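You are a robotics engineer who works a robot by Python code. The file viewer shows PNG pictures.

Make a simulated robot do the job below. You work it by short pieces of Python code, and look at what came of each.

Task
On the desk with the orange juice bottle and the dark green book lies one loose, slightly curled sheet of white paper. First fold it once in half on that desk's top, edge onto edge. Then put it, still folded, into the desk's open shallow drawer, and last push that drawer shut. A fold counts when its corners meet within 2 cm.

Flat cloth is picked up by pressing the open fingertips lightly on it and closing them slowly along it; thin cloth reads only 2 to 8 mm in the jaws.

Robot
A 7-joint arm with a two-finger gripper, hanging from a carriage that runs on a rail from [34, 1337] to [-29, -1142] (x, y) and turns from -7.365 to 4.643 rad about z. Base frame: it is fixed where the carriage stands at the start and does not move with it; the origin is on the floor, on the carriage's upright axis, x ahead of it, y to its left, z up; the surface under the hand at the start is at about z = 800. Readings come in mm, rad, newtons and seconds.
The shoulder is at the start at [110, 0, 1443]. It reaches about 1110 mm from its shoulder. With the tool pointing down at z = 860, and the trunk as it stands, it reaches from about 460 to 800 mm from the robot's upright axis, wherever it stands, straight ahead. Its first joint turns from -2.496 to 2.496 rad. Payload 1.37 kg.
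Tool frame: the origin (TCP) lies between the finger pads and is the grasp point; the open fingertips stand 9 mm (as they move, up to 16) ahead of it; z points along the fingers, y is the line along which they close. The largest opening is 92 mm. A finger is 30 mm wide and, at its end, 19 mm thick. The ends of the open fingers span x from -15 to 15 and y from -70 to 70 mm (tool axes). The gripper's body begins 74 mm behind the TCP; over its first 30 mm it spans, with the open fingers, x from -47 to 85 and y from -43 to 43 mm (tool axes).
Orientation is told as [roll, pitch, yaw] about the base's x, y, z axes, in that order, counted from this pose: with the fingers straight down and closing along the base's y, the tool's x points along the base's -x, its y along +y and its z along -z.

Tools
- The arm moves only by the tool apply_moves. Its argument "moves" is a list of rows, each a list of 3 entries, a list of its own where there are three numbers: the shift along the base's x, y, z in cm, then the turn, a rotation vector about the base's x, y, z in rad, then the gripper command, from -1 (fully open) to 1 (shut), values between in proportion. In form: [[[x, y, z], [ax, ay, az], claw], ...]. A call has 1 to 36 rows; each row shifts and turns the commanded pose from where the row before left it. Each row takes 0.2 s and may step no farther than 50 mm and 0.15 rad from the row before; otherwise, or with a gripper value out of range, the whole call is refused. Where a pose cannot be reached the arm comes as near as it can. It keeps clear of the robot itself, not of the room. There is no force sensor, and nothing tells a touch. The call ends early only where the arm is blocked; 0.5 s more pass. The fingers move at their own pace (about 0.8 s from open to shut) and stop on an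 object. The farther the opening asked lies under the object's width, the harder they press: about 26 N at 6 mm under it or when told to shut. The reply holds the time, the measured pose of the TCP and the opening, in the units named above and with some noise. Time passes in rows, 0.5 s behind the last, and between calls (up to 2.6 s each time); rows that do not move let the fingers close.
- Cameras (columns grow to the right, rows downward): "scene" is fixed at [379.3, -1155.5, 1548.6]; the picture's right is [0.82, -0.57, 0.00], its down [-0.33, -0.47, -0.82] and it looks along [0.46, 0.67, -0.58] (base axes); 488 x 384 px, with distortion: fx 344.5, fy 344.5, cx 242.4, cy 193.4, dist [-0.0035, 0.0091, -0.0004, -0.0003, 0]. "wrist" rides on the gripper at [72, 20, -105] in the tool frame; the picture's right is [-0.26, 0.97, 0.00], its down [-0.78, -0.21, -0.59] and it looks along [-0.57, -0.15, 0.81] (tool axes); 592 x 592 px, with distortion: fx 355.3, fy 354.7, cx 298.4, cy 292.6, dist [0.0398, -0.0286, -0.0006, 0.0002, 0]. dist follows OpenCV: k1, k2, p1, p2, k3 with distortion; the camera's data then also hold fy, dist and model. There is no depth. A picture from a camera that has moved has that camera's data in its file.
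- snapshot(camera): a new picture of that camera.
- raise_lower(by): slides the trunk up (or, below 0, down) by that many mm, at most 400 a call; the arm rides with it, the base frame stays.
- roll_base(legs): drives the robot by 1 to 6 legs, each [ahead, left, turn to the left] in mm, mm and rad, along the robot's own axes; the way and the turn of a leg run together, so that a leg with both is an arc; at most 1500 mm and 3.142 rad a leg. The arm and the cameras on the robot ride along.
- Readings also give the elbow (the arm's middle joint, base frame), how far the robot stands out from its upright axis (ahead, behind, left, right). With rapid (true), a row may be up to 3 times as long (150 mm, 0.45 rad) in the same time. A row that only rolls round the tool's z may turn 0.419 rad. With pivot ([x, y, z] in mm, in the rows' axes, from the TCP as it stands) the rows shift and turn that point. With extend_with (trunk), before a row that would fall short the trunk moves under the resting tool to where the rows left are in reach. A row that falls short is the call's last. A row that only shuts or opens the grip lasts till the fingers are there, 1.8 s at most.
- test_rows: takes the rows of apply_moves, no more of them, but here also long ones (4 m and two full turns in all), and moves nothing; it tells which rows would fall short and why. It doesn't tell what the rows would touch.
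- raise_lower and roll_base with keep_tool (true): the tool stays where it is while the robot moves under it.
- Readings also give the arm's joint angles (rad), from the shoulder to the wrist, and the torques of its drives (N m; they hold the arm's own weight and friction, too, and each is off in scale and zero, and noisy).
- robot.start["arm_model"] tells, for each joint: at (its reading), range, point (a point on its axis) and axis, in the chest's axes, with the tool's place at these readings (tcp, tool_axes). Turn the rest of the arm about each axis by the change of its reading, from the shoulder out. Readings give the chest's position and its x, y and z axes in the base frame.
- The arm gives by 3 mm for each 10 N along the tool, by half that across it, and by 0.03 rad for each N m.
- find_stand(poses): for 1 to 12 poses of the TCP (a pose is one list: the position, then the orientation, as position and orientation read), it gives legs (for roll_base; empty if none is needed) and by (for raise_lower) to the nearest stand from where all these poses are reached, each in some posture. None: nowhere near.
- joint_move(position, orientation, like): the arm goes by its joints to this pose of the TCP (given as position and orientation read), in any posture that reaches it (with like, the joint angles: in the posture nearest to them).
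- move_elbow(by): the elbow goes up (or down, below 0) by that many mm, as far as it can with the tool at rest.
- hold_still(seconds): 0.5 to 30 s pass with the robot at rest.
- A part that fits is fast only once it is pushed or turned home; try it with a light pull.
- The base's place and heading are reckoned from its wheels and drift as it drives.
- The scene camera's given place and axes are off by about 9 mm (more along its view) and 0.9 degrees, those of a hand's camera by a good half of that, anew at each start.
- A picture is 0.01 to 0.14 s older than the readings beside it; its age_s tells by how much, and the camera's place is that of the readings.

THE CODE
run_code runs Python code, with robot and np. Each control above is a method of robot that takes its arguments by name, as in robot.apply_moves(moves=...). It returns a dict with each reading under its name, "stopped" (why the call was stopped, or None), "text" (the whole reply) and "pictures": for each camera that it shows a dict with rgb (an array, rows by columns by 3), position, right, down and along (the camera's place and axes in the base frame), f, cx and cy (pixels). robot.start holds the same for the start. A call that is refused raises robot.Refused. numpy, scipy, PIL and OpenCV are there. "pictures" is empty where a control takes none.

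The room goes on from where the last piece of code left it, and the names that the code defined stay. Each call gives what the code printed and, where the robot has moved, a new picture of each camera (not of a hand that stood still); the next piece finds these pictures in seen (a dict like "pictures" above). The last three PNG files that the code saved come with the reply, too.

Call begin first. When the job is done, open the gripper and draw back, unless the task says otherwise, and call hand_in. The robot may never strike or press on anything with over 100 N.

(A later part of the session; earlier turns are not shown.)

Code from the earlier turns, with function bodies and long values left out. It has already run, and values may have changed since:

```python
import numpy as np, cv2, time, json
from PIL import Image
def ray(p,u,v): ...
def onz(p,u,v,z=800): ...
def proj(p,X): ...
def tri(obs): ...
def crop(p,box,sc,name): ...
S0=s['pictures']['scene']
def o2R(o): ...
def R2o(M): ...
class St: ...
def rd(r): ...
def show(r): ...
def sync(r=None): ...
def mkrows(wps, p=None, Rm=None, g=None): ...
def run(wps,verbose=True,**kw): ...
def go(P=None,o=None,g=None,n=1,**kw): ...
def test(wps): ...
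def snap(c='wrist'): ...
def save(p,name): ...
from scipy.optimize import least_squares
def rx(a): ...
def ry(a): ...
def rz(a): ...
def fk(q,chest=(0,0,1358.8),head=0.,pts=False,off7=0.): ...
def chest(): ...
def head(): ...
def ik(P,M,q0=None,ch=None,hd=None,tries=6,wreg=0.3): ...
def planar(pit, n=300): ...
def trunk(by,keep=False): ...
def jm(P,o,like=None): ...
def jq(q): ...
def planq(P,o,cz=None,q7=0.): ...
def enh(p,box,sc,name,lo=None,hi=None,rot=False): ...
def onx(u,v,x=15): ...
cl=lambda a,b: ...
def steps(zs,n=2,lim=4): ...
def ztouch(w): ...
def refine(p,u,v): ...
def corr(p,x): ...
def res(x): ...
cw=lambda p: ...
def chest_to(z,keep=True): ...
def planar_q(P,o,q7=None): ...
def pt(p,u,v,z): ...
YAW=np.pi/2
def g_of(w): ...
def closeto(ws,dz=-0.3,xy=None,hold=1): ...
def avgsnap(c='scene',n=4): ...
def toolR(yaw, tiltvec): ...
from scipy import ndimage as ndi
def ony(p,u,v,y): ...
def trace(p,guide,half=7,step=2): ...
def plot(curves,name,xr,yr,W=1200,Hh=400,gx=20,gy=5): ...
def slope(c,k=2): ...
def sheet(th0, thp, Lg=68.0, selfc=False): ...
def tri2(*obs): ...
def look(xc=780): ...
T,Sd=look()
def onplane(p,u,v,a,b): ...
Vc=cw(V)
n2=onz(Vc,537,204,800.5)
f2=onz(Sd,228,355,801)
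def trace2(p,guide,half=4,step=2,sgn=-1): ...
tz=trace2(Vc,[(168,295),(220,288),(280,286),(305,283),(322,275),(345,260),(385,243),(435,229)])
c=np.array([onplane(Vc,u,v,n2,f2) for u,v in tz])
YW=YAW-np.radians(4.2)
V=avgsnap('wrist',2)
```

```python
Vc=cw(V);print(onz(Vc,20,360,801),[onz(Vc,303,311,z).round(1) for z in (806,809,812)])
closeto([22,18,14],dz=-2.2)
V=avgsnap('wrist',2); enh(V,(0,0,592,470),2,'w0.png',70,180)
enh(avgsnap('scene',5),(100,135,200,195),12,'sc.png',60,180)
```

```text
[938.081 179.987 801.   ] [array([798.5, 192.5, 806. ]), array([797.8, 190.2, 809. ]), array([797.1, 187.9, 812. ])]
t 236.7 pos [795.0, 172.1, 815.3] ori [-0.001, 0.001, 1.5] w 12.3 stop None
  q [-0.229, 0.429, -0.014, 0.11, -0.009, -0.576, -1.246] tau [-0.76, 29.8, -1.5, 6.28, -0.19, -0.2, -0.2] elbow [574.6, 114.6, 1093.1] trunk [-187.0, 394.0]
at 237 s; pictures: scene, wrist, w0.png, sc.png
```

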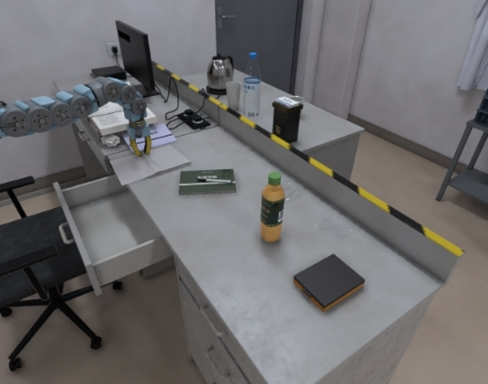

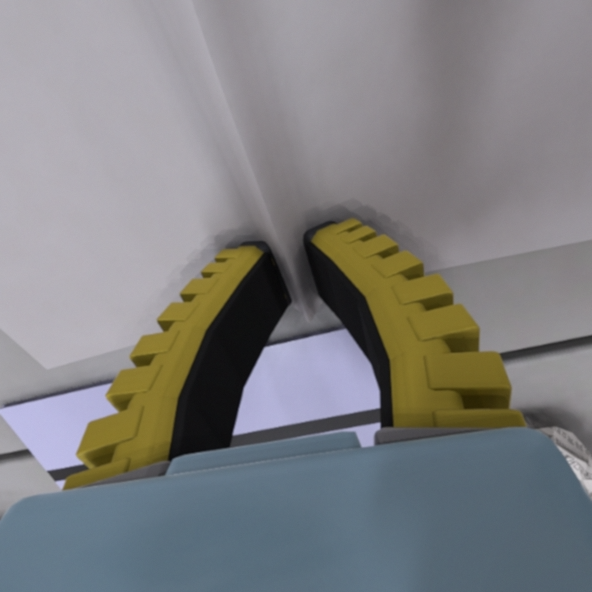

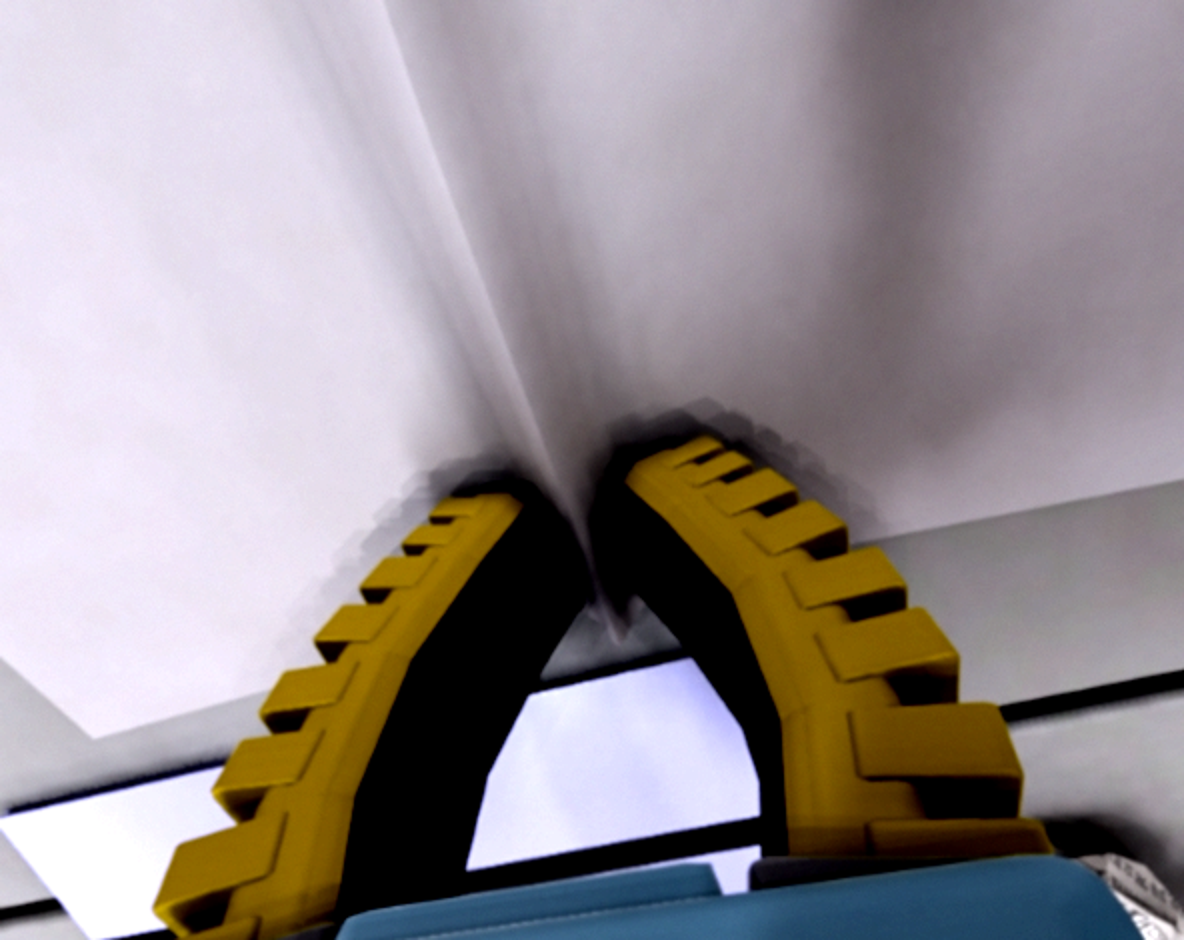

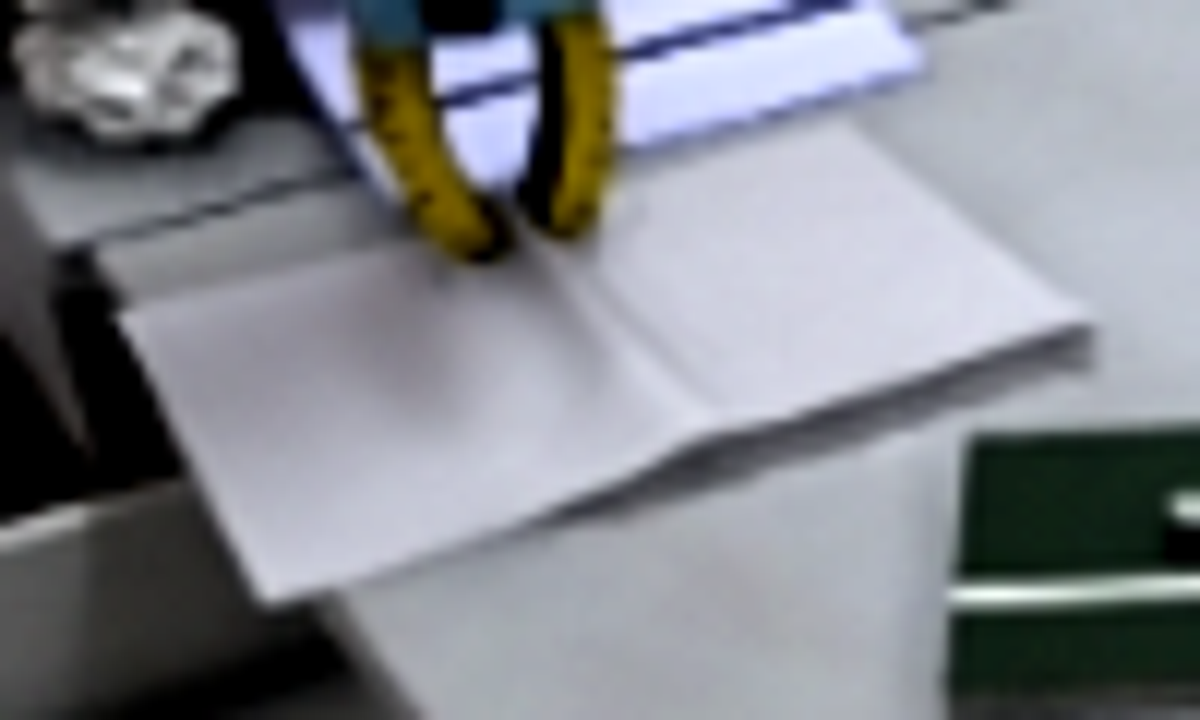

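```python
run([([795,173,820],None,None,2),([795,173,832],None,g_of(30),3),([795,170,860],None,g_of(60),4)])
chest_to(1320)
T,Sd=look(785)
```

```text
t 239.3 pos [793.8, 170.0, 862.7] ori [-0.001, 0.004, 1.5] w 60.3 stop None
  q [-0.223, 0.426, -0.017, 0.155, -0.017, -0.634, -1.25] tau [0.29, 33.42, -1.48, 5.68, -0.23, 0.74, -0.21] elbow [573.4, 114.8, 1106.5] trunk [-187.0, 394.0]
t 240.6 pos [794.1, 170.4, 863.0] ori [-0.001, 0.004, 1.5] w 60.3 stop None
  q [-0.22, 0.428, -0.017, 0.11, -0.016, -0.576, -1.246] tau [-0.71, 31.52, -2.9, 4.95, -0.25, -0.02, -0.25] elbow [574.5, 116.9, 1139.4] trunk [-237.0, 344.0]
drift [0.8 1.7 3.7]
t 243.8 pos [785.8, 41.7, 888.7] ori [-0.003, 0.002, 1.571] w 91.9 stop None
  q [-0.127, 0.356, 0.049, 0.176, 0.047, -0.592, -1.518] tau [0.09, 31.62, -0.55, 5.02, -0.23, 0.37, -0.21] elbow [555.5, 31.5, 1158.2] trunk [-320.0, 261.0]
at 247 s; pictures: scene, wrist, w0.png, w.png
```

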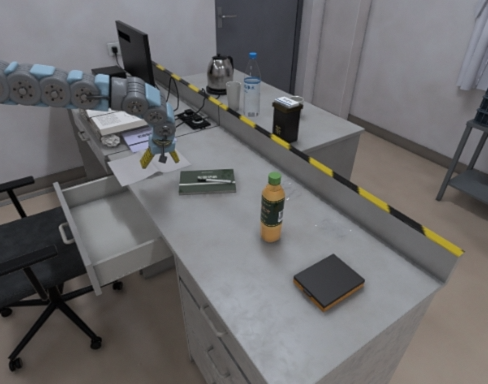

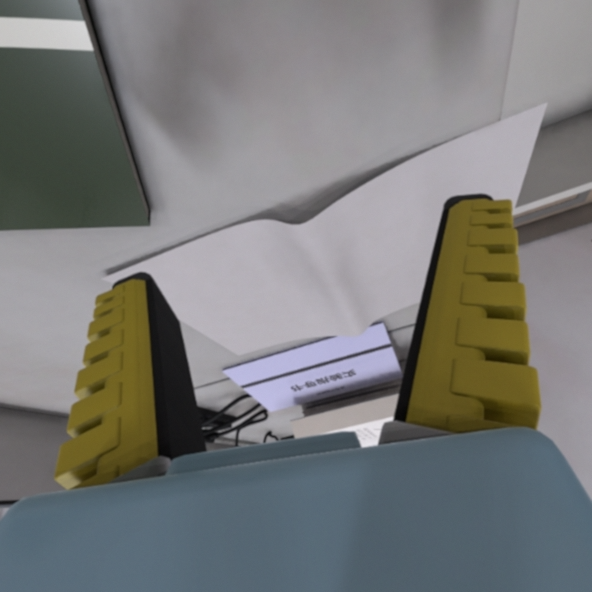

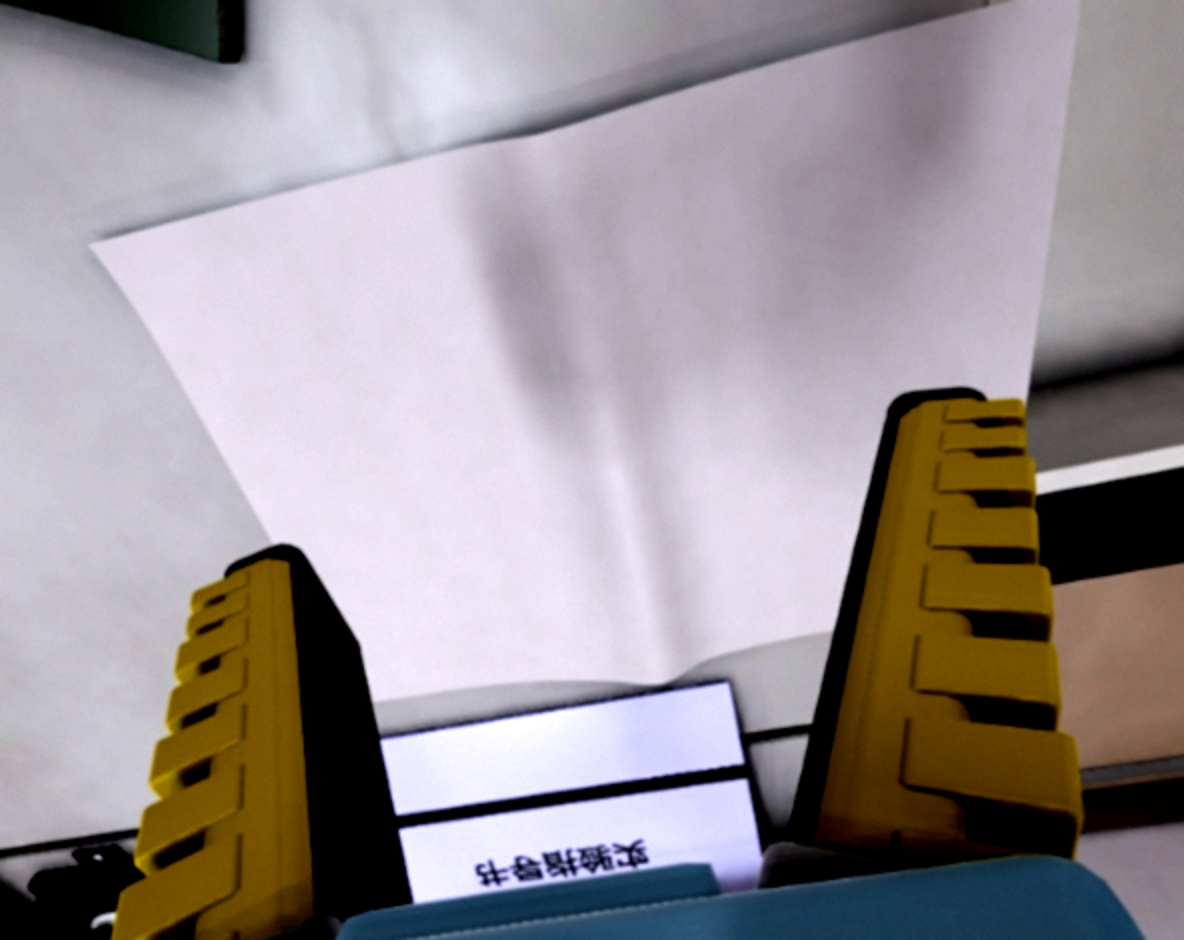

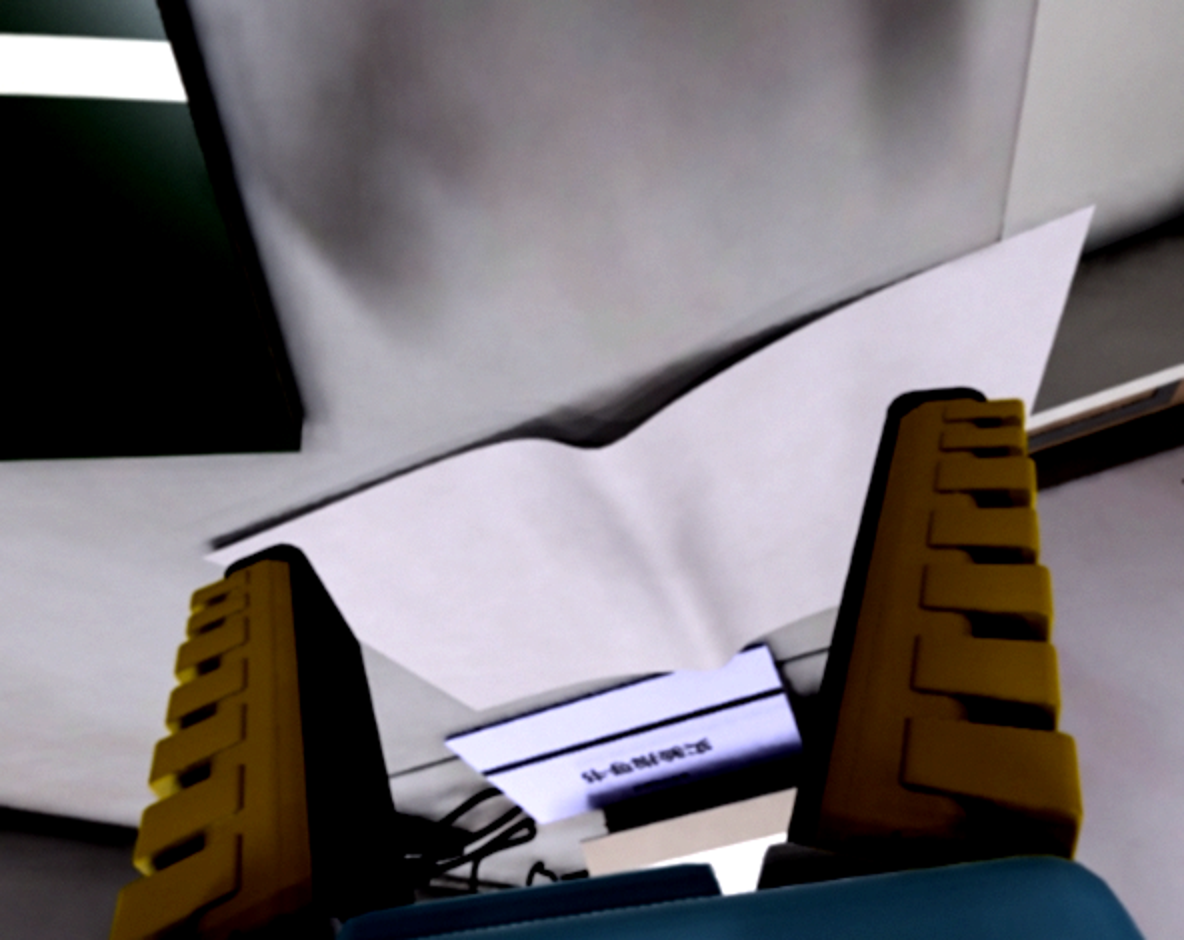

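```python
a1=tri([(T,269,67),(Sd,300,224)]);a2=tri([(T,333,342),(Sd,358,334)]);print(a1,a2)
mid=(a1[0]+a2[0])/2;print(mid,np.degrees(np.arctan2(*(a2[0]-a1[0])[:2])))
def MP(pit,yaw=YAW): return toolR(yaw,[0,pit,0])
for cz in (1260,1310,1360,1410):
  for P,pit in [([790,86,815],0),([790,86,870],-0.1),([785,86,920],-0.3),([740,80,930],-0.8),([680,70,890],-1.25),([645,70,808],-1.25),([600,70,815],-1.25)]:
    q,e=ik(np.array(P,float),MP(pit),q0=[-0.12,0.1,0,0.35,0,-0.3,-1.5],ch=[0,0,cz],tries=1,wreg=0.02)
    pts=fk(q,(0,0,cz),0,True)[2]
    i=np.argmin(pts[:-2,2])
    print(cz,P,pit,round(e,1),q.round(2),'low',pts[i].round(0),'minx',pts[np.argmin(pts[:,0])].round(0))
```

```text
(array([781.989, -18.51 , 821.257]), [1.0, 1.0]) (array([791.977, 192.414, 815.628]), [0.0, 0.0])
[786.983  86.952 818.442] 2.7109754432865154
1260 [790, 86, 815] 0 0.0 [-0.2   0.38  0.06  0.2   0.05 -0.65 -1.45] low [ 498.   53. 1043.] minx [ 110.    0. 1260.]
1260 [790, 86, 870] -0.1 0.0 [ 0.22  0.36 -0.29  0.25 -0.33 -0.68 -1.45] low [ 417.   26. 1044.] minx [ 110.    0. 1260.]
1260 [785, 86, 920] -0.3 0.0 [ 0.25  0.31 -0.41  0.34 -0.64 -0.68 -1.6 ] low [ 382.   58. 1023.] minx [ 110.    0. 1260.]
1260 [740, 80, 930] -0.8 0.0 [-0.19  0.15 -0.03  0.56 -0.21 -0.63 -1.52] low [345.  59. 905.] minx [ 110.    0. 1260.]
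1260 [680, 70, 890] -1.25 0.0 [-0.22 -0.02 -0.11  0.59 -0.3  -0.35 -1.56] low [183.  56. 836.] minx [ 92.  18. 921.]
1260 [645, 70, 808] -1.25 0.0 [-0.25 -0.07 -0.03  0.56 -0.34 -0.26 -1.31] low [195.  33. 811.] minx [ 55.  -8. 924.]
1260 [600, 70, 815] -1.25 0.0 [-0.27 -0.11 -0.16  0.59 -0.37 -0.25 -1.54] low [145.  66. 821.] minx [ 18.   8. 936.]
1310 [790, 86, 815] 0 0.0 [-0.14  0.38  0.01  0.16  0.01 -0.59 -1.45] low [ 497.   50. 1082.] minx [ 110.    0. 1310.]
1310 [790, 86, 870] -0.1 0.0 [-0.11  0.34 -0.02  0.27 -0.04 -0.66 -1.45] low [ 478.   50. 1062.] minx [ 110.    0. 1310.]
1310 [785, 86, 920] -0.3 0.0 [ 0.03  0.28 -0.19  0.37 -0.36 -0.68 -1.55] low [ 377.   56. 1036.] minx [ 110.    0. 1310.]
1310 [740, 80, 930] -0.8 0.0 [-0.2   0.12  0.01  0.54 -0.13 -0.58 -1.45] low [323.  40. 934.] minx [ 110.    0. 1310.]
1310 [680, 70, 890] -1.25 0.0 [-0.21 -0.03 -0.05  0.55 -0.29 -0.29 -1.42] low [235.  47. 874.] minx [ 84.   6. 971.]
1310 [645, 70, 808] -1.25 0.0 [-0.22 -0.07 -0.05  0.51 -0.39 -0.2  -1.28] low [185.  37. 846.] minx [ 54.  -2. 975.]
1310 [600, 70, 815] -1.25 0.0 [-0.24 -0.11 -0.12  0.55 -0.39 -0.2  -1.4 ] low [138.  51. 853.] minx [ 19.   2. 985.]
1360 [790, 86, 815] 0 0.0 [-0.12  0.4  -0.01  0.07 -0.   -0.5  -1.44] low [ 758.   83. 1088.] minx [ 110.    0. 1360.]
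1360 [790, 86, 870] -0.1 0.0 [-0.12  0.33 -0.01  0.24 -0.03 -0.61 -1.44] low [ 472.   48. 1097.] minx [ 110.    0. 1360.]
1360 [785, 86, 920] -0.3 0.0 [-0.09  0.26 -0.06  0.36 -0.14 -0.65 -1.48] low [ 434.   56. 1062.] minx [ 110.    0. 1360.]
1360 [740, 80, 930] -0.8 0.0 [-0.19  0.1  -0.    0.52 -0.14 -0.52 -1.44] low [302.  38. 967.] minx [ 110.    0. 1360.]
1360 [680, 70, 890] -1.25 0.0 [-0.22 -0.04 -0.01  0.51 -0.33 -0.24 -1.27] low [226.  31. 907.] minx [  81.   -4. 1021.]
1360 [645, 70, 808] -1.25 0.0 [-0.22 -0.06 -0.03  0.46 -0.52 -0.15 -1.08] low [183.  30. 882.] minx [  60.   -5. 1023.]
1360 [600, 70, 815] -1.25 0.0 [-0.26 -0.1  -0.05  0.5  -0.56 -0.16 -1.08] low [138.  27. 885.] minx [  26.  -12. 1031.]
1410 [790, 86, 815] 0 10.1 [-0.13  0.41 -0.    0.01 -0.   -0.41 -1.44] low [ 746.   81. 1092.] minx [ 110.    0. 1410.]
1410 [790, 86, 870] -0.1 0.0 [-0.15  0.33  0.01  0.19 -0.   -0.55 -1.44] low [ 728.   82. 1136.] minx [ 110.    0. 1410.]
1410 [785, 86, 920] -0.3 0.0 [-0.13  0.25 -0.02  0.33 -0.08 -0.6  -1.45] low [ 424.   49. 1094.] minx [ 110.    0. 1410.]
1410 [740, 80, 930] -0.8 0.0 [-0.2   0.09  0.02  0.48 -0.11 -0.47 -1.39] low [ 287.   28. 1004.] minx [ 110.    0. 1410.]
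1410 [680, 70, 890] -1.25 0.0 [-0.22 -0.03 -0.01  0.46 -0.42 -0.18 -1.15] low [219.  28. 942.] minx [  83.   -5. 1070.]
1410 [645, 70, 808] -1.25 0.0 [-0.21 -0.05 -0.03  0.4  -0.81 -0.1  -0.77] low [377.  66. 892.] minx [  71.   -3. 1072.]
1410 [600, 70, 815] -1.25 0.0 [-0.23 -0.09 -0.05  0.44 -0.8  -0.1  -0.82] low [332.  66. 899.] minx [  36.   -7. 1079.]
at 247 s; pictures: none, as the robot has not moved
```

```python
YW=YAW-np.radians(2.9)
go([786.5,87,880],[0,0,YW],n=8,g=g_of(74))
chest_to(1335)
go([786.5,87,830],n=4)
run([([786.5,87,822],None,None,2),([786.5,87,817],None,g_of(70),1),([786.5,87,814],None,None,1),([786.5,87,814],None,g_of(66),1),(None,None,None,1)])
closeto([62,58,54,50,46],dz=-1.0)
V=avgsnap('wrist',2); enh(V,(0,0,592,470),2,'w0.png',70,180)
enh(avgsnap('scene',5),(100,125,200,195),12,'sc.png',60,180)
```

```text
t 249.6 pos [786.7, 84.7, 879.9] ori [0.002, 0.002, 1.518] w 74.0 stop None
  q [0.063, 0.51, -0.129, -0.094, -0.01, -0.386, -1.319] tau [-0.59, 31.11, -1.61, 5.96, -0.21, 0.0, -0.19] elbow [597.1, 50.4, 1257.1] trunk [-320.0, 261.0]
t 251.2 pos [787.9, 84.4, 881.8] ori [0.0, -0.003, 1.518] w 74.0 stop None
  q [0.091, 0.599, -0.164, -0.173, 0.08, -0.365, -1.328] tau [-1.56, 30.31, 1.0, 1.95, -0.11, 0.39, -0.2] elbow [606.4, 47.4, 1269.2] trunk [-248.0, 333.0]
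t 252.5 pos [786.4, 86.4, 830.7] ori [0.001, -0.001, 1.521] w 74.0 stop None
  q [0.089, 0.541, -0.152, -0.122, 0.017, -0.377, -1.312] tau [-0.08, 28.14, -0.82, 7.96, -0.11, -0.59, -0.21] elbow [602.5, 46.9, 1210.4] trunk [-248.0, 333.0]
t 254.3 pos [786.7, 85.1, 817.0] ori [-0.001, -0.001, 1.521] w 64.2 stop None
  q [0.086, 0.524, -0.147, -0.106, 0.0, -0.382, -1.312] tau [-0.79, 14.13, -1.37, -3.34, -0.12, -0.24, -0.25] elbow [602.1, 45.6, 1195.8] trunk [-248.0, 333.0]
t 257.7 pos [786.4, 84.9, 817.7] ori [-0.001, 0.0, 1.522] w 46.4 stop None
  q [0.087, 0.525, -0.148, -0.11, 0.0, -0.379, -1.312] tau [-0.96, 18.18, -1.47, -1.18, -0.13, -0.46, -0.17] elbow [601.1, 46.1, 1199.4] trunk [-248.0, 333.0]
at 258 s; pictures: scene, wrist, w0.png, sc.png
```

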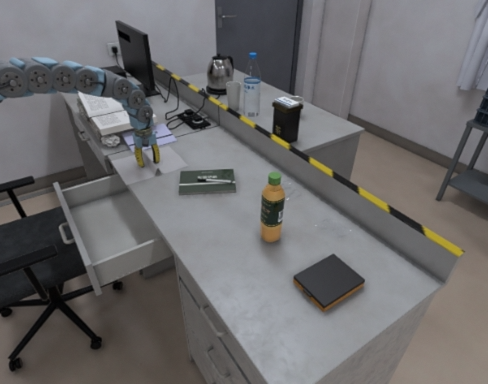

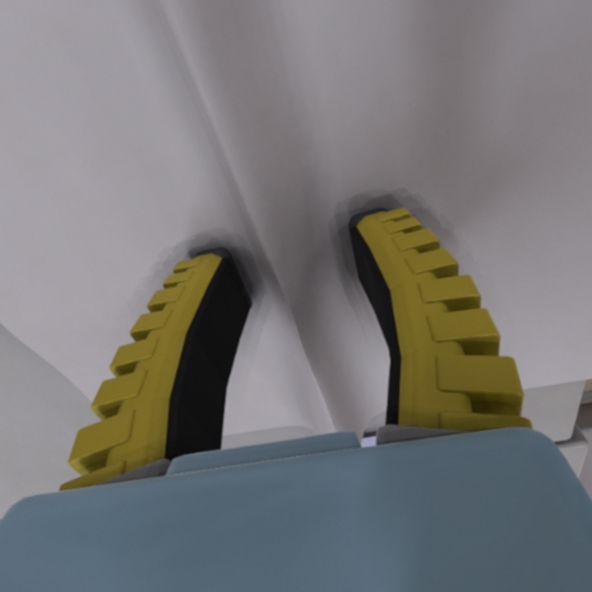

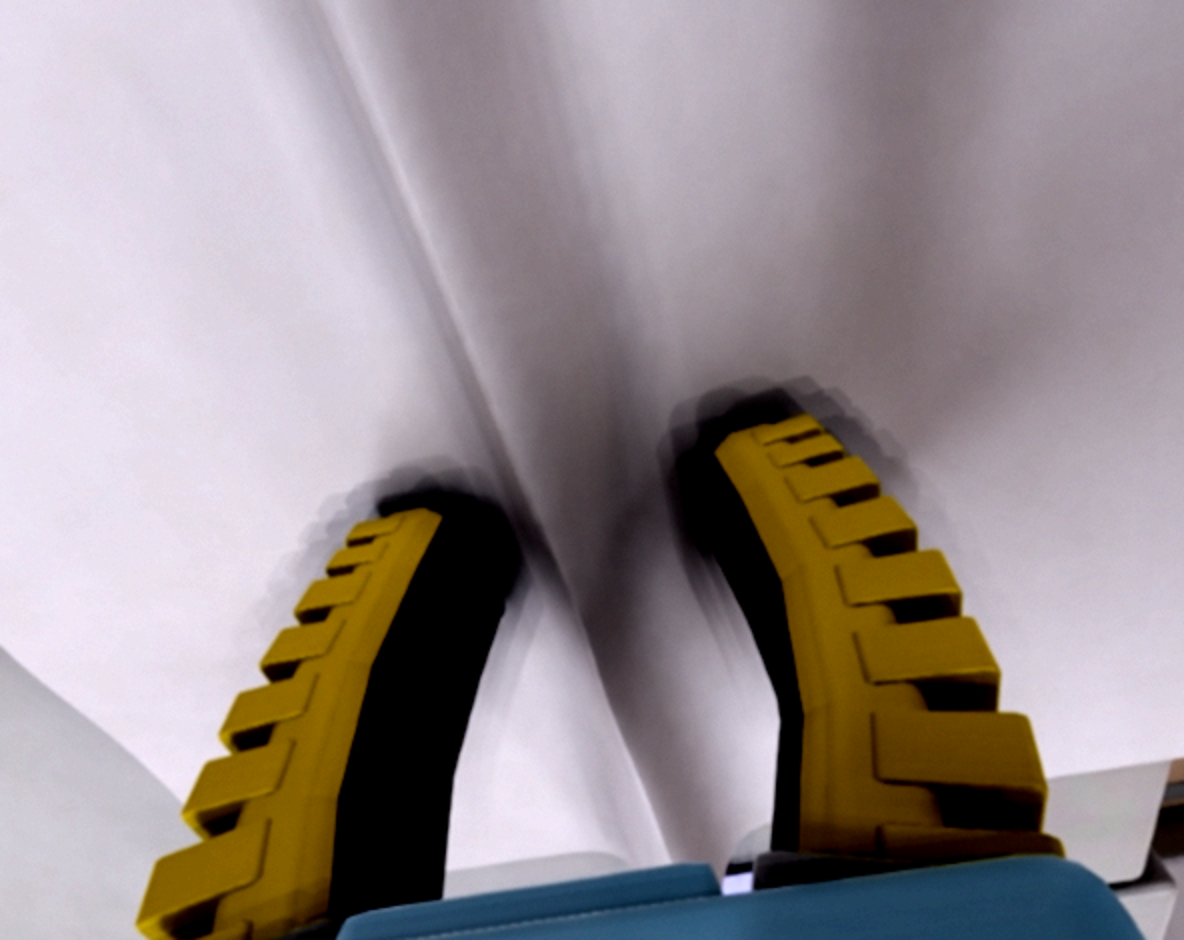

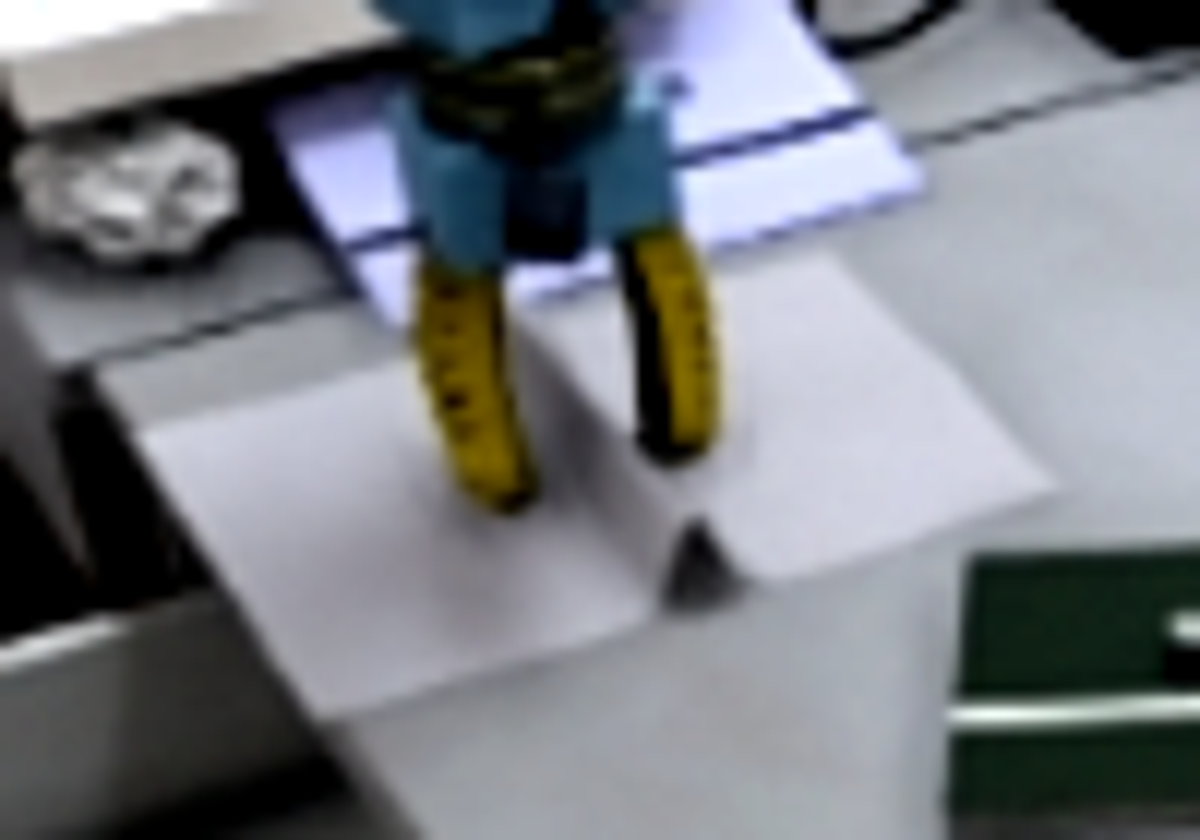

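```python
closeto([42,38,34,30,26],dz=-0.5)
V=avgsnap('wrist',1); enh(V,(0,0,592,470),2,'w0.png',70,180)
enh(avgsnap('scene',4),(100,125,200,195),12,'sc0.png',60,180)
x,y=786.5,87
run([([x,y,817],None,g_of(22),1),([x,y,820],None,g_of(18),1),([x,y,824],None,g_of(14),1),([x,y,829],None,g_of(10),1),([x,y,835],None,g_of(6),1),([x,y,841],None,1,1),([x,y,847],None,1,1),(None,None,1,1)])
enh(avgsnap('scene',4),(100,125,200,195),12,'sc.png',60,180)
```

```text
t 260.9 pos [786.4, 85.2, 814.9] ori [-0.001, 0.001, 1.518] w 25.5 stop None
  q [0.086, 0.524, -0.147, -0.106, -0.002, -0.382, -1.309] tau [-0.22, 17.94, -1.08, -1.26, -0.09, -0.78, -0.22] elbow [602.0, 45.6, 1196.0] trunk [-248.0, 333.0]
t 262.8 pos [786.2, 84.6, 847.4] ori [0.002, -0.001, 1.52] w 6.0 stop None
  q [0.099, 0.562, -0.162, -0.143, 0.044, -0.37, -1.314] tau [-0.92, 30.88, -0.31, 5.72, -0.17, 0.19, -0.06] elbow [604.1, 45.6, 1232.5] trunk [-248.0, 333.0]
at 263 s; pictures: scene, wrist, w0.png, sc0.png, sc.png
```

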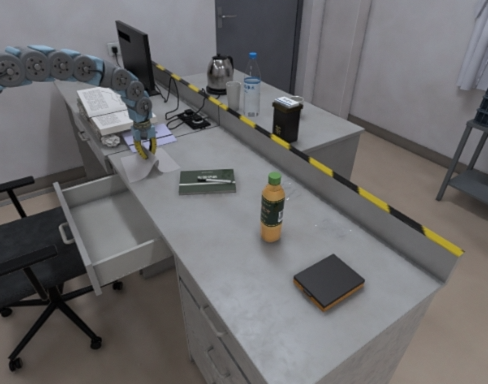

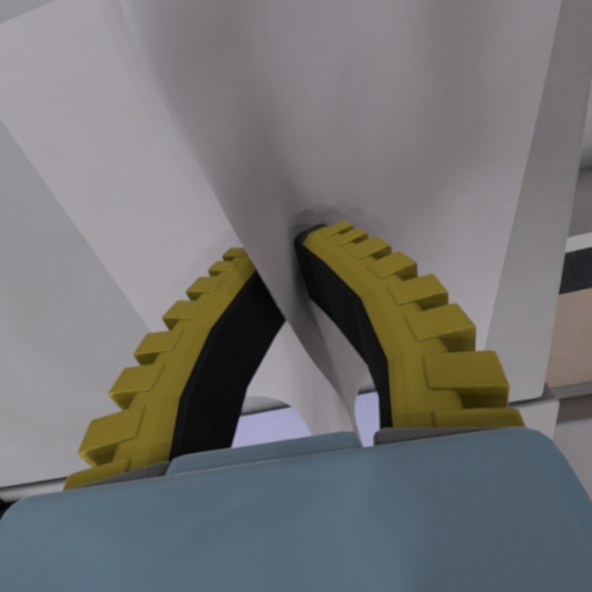

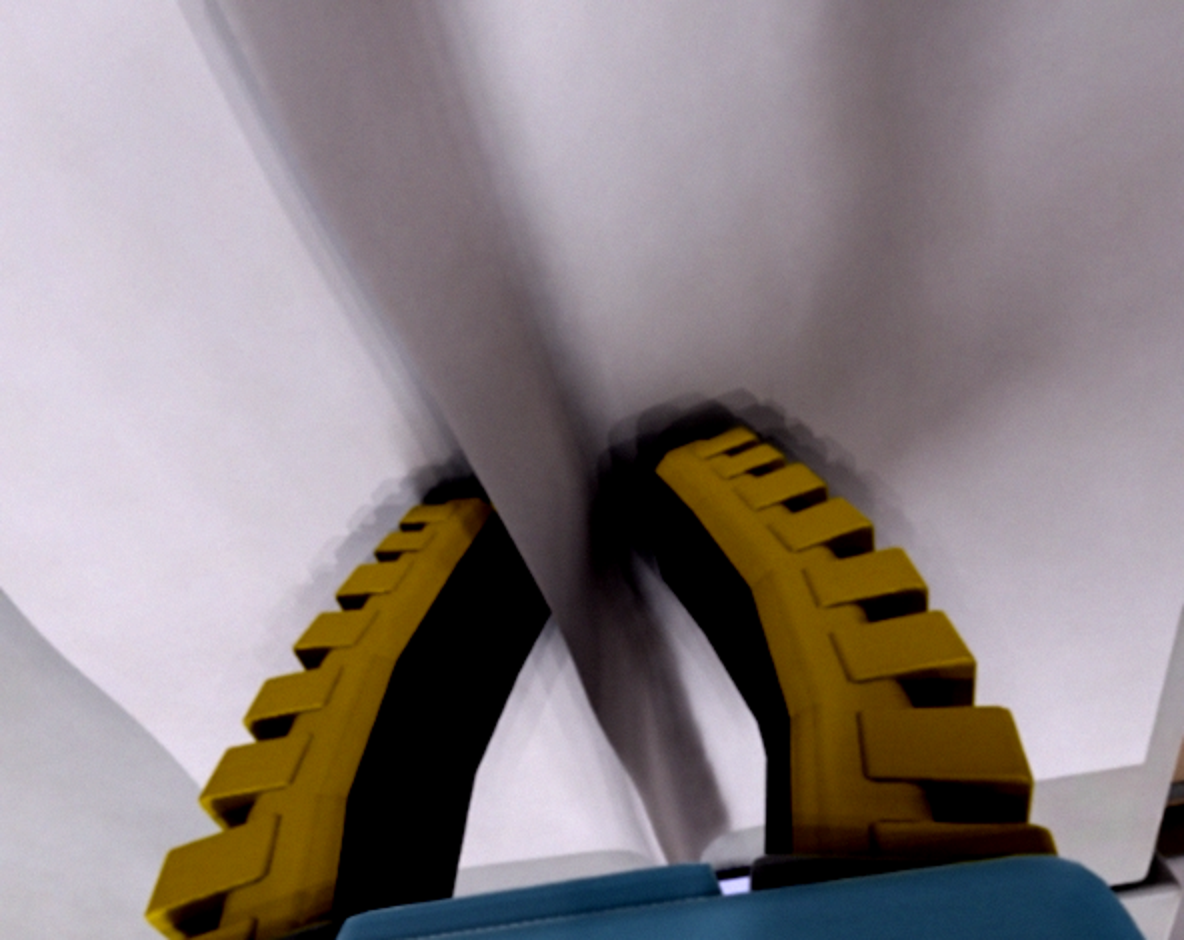

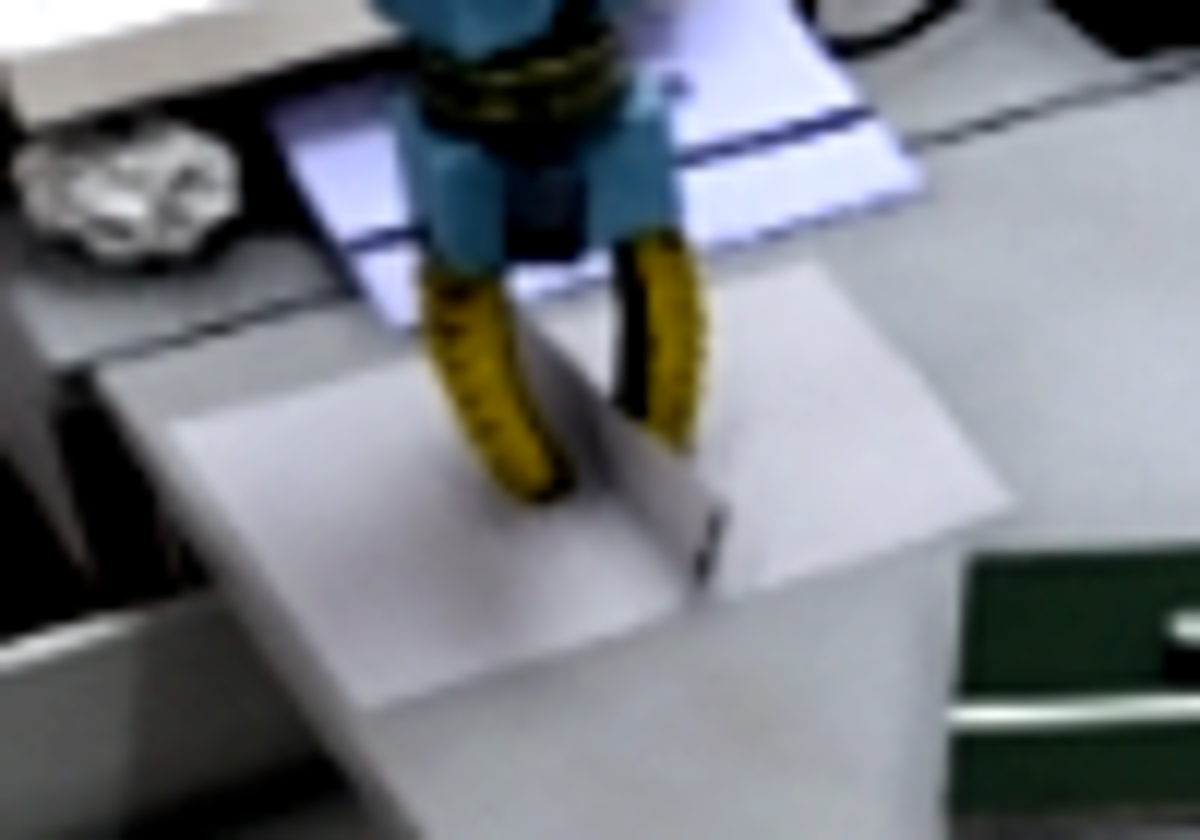

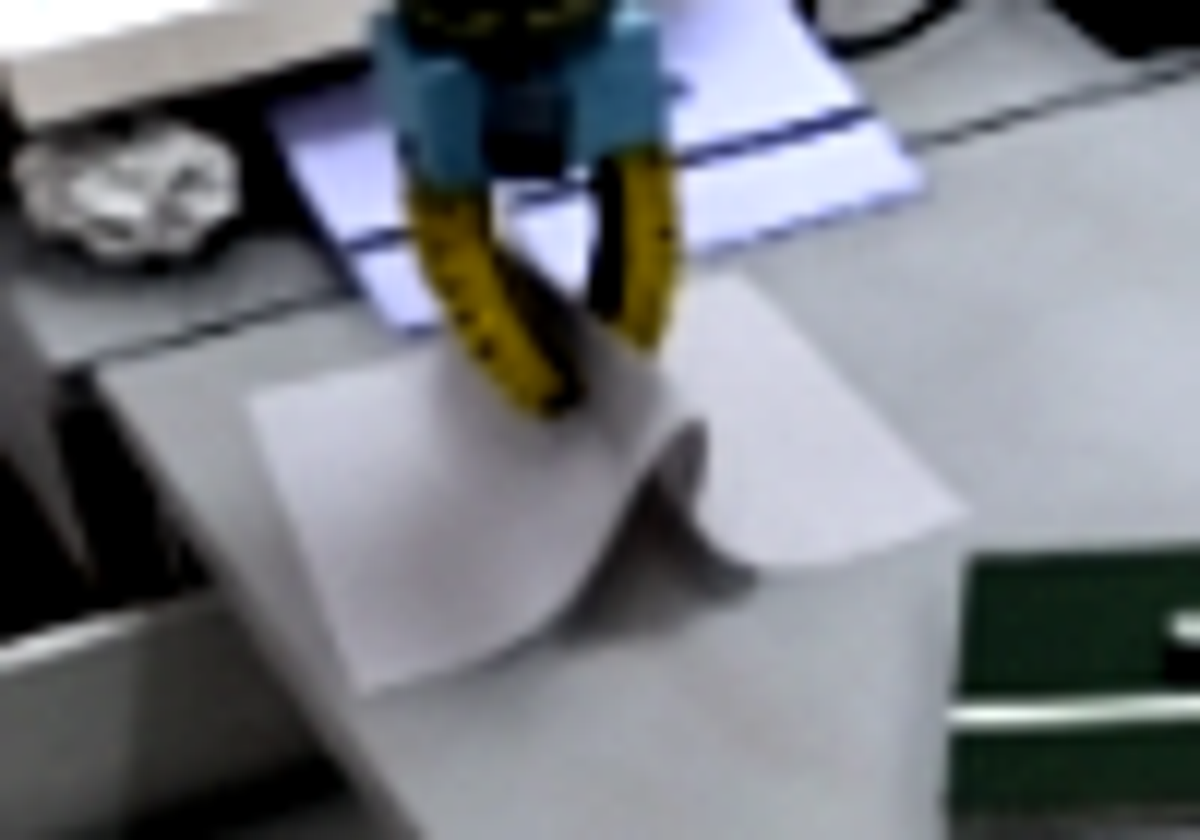

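```python
trunk(45)
enh(avgsnap('scene',4),(100,115,200,195),12,'sc0.png',60,180)
trunk(55)
enh(avgsnap('scene',4),(100,105,200,195),12,'sc.png',60,180)
```

```text
t 263.9 pos [786.0, 85.5, 891.2] ori [0.002, -0.001, 1.52] w 6.0 stop None
  q [0.08, 0.56, -0.148, -0.143, 0.038, -0.368, -1.321] tau [0.96, 28.87, -0.75, 6.67, -0.03, -0.15, -0.26] elbow [604.8, 47.0, 1274.8] trunk [-293.0, 288.0]
t 265.6 pos [786.0, 84.1, 946.8] ori [0.002, -0.001, 1.52] w 6.0 stop None
  q [0.091, 0.564, -0.157, -0.145, 0.044, -0.368, -1.318] tau [-0.45, 29.05, -0.84, 5.91, -0.11, 0.06, -0.16] elbow [606.4, 47.1, 1335.1] trunk [-348.0, 233.0]
at 266 s; pictures: scene, wrist, sc0.png, sc.png
```

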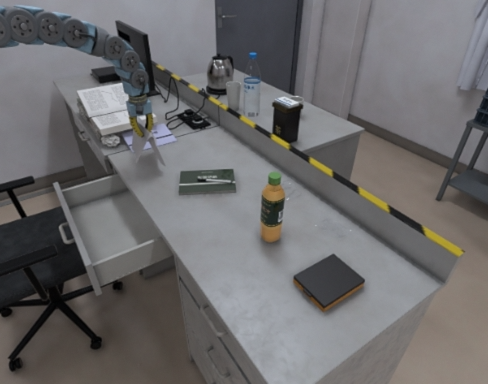

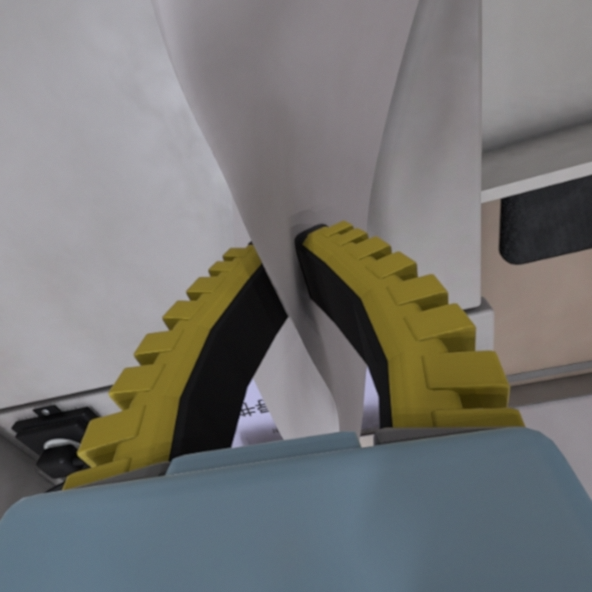

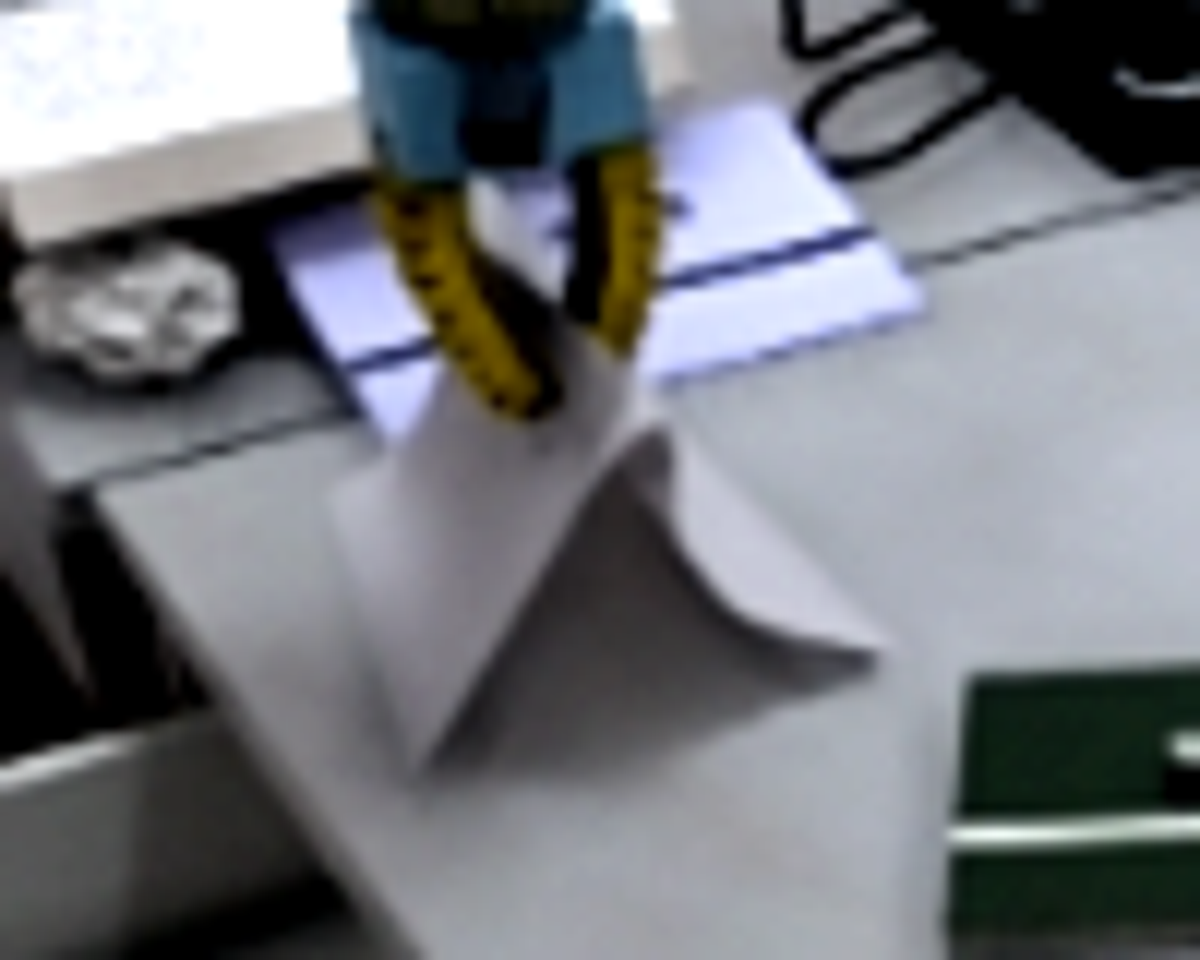

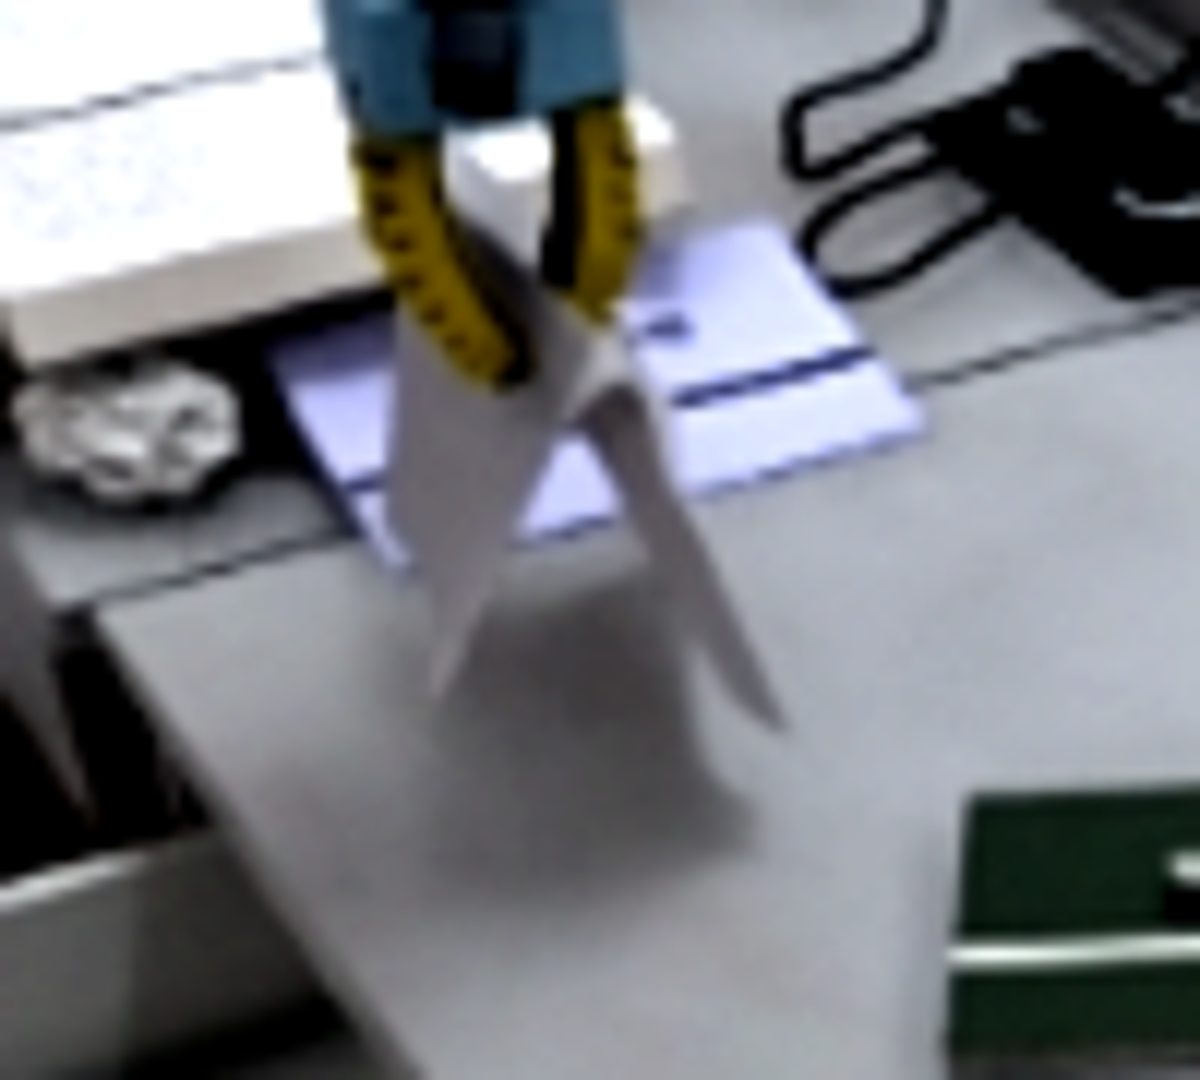

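```python
sp=lambda u,v,sc=3,o=(0,0):(o[0]+(u+.5)/sc-.5,o[1]+(v+.5)/sc-.5)
known=[((732.8,-17.4,801),sp(441,534)),((733.2,192,801),sp(384,470)),((1029.5,188,802),sp(571,418)),((1029.3,-18.2,805),sp(636,470)),
((764.4,211.7,803),sp(397,457)),((860,-53.5,808),sp(541,512)),((666,250,800),sp(92,490,12,(100,115))),((637.9,-7.3,800),sp(268,602,12,(100,135))),((786,84,946.8-12),sp(555,350,12,(100,105)))]
def res2(x):
    p=corr(S0,x); return np.r_[np.concatenate([(proj(p,X)[0]-uv)/0.6 for X,uv in known]),x[:3]/8,x[3:]/0.015]
o=least_squares(res2,np.zeros(6),loss='soft_l1');SCAL=o.x;print(SCAL[:3],SCAL[3:]*57.3,(o.fun[:-6]*.6).round(1))
SC=corr(S0,SCAL)
for n,uv in [('near tip',(435,700)),('far tip',(785,730)),('apex',(615,385)),('l',(570,420)),('r',(640,400))]:
    print(n,[ony(SC,*sp(*uv,12,(100,105)),y).round(0) for y in (-20,0)])
for n,uv in [('near tip',(425,770)),('far tip',(880,650)),('apex',(660,425))]:
    print(n,[ony(SC,*sp(*uv,12,(100,115)),y).round(0) for y in (-20,0)])
```

```text
[-0.785  5.616  4.908] [-0.344  0.896 -0.165] [-0.   0.3 -0.  -0.2 -0.9 -0.1  0.1 -0.1  0.9 -0.1 -0.   0.5  0.6 -0.3  0.1 -0.1 -1.6  0.2]
near tip [array([702., -20., 881.]), array([708.,   0., 869.])]
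far tip [array([814., -20., 832.]), array([821.,   0., 820.])]
apex [array([775., -20., 969.]), array([782.,   0., 959.])]
l [array([759., -20., 961.]), array([766.,   0., 951.])]
r [array([782., -20., 962.]), array([789.,   0., 951.])]
near tip [array([687., -20., 816.]), array([693.,   0., 803.])]
far tip [array([845., -20., 806.]), array([853.,   0., 793.])]
apex [array([781., -20., 911.]), array([788.,   0., 900.])]
at 266 s; pictures: none, as the robot has not moved
```

```python
Sn=avgsnap('scene',8)
enh(Sn,(120,120,180,180),16,'sc0.png',85,150)
print(robot.test_rows(moves=mkrows([([760,80,960],MP(-0.2,YW),None,3),([700,70,960],MP(-0.5,YW),None,4)])[0])['text'])
print(ik(np.array([786,85,960.]),MP(-0.1,YW),q0=[-0.12,0.3,0,0.25,0,-0.6,-1.4],tries=1,wreg=0.02))
```

```text
every row is in reach
(array([-0.125,  0.324, -0.006,  0.261, -0.022, -0.639, -1.395]), np.float64(2.0559539794612764e-05))
at 266 s; pictures: scene, wrist, sc0.png
```

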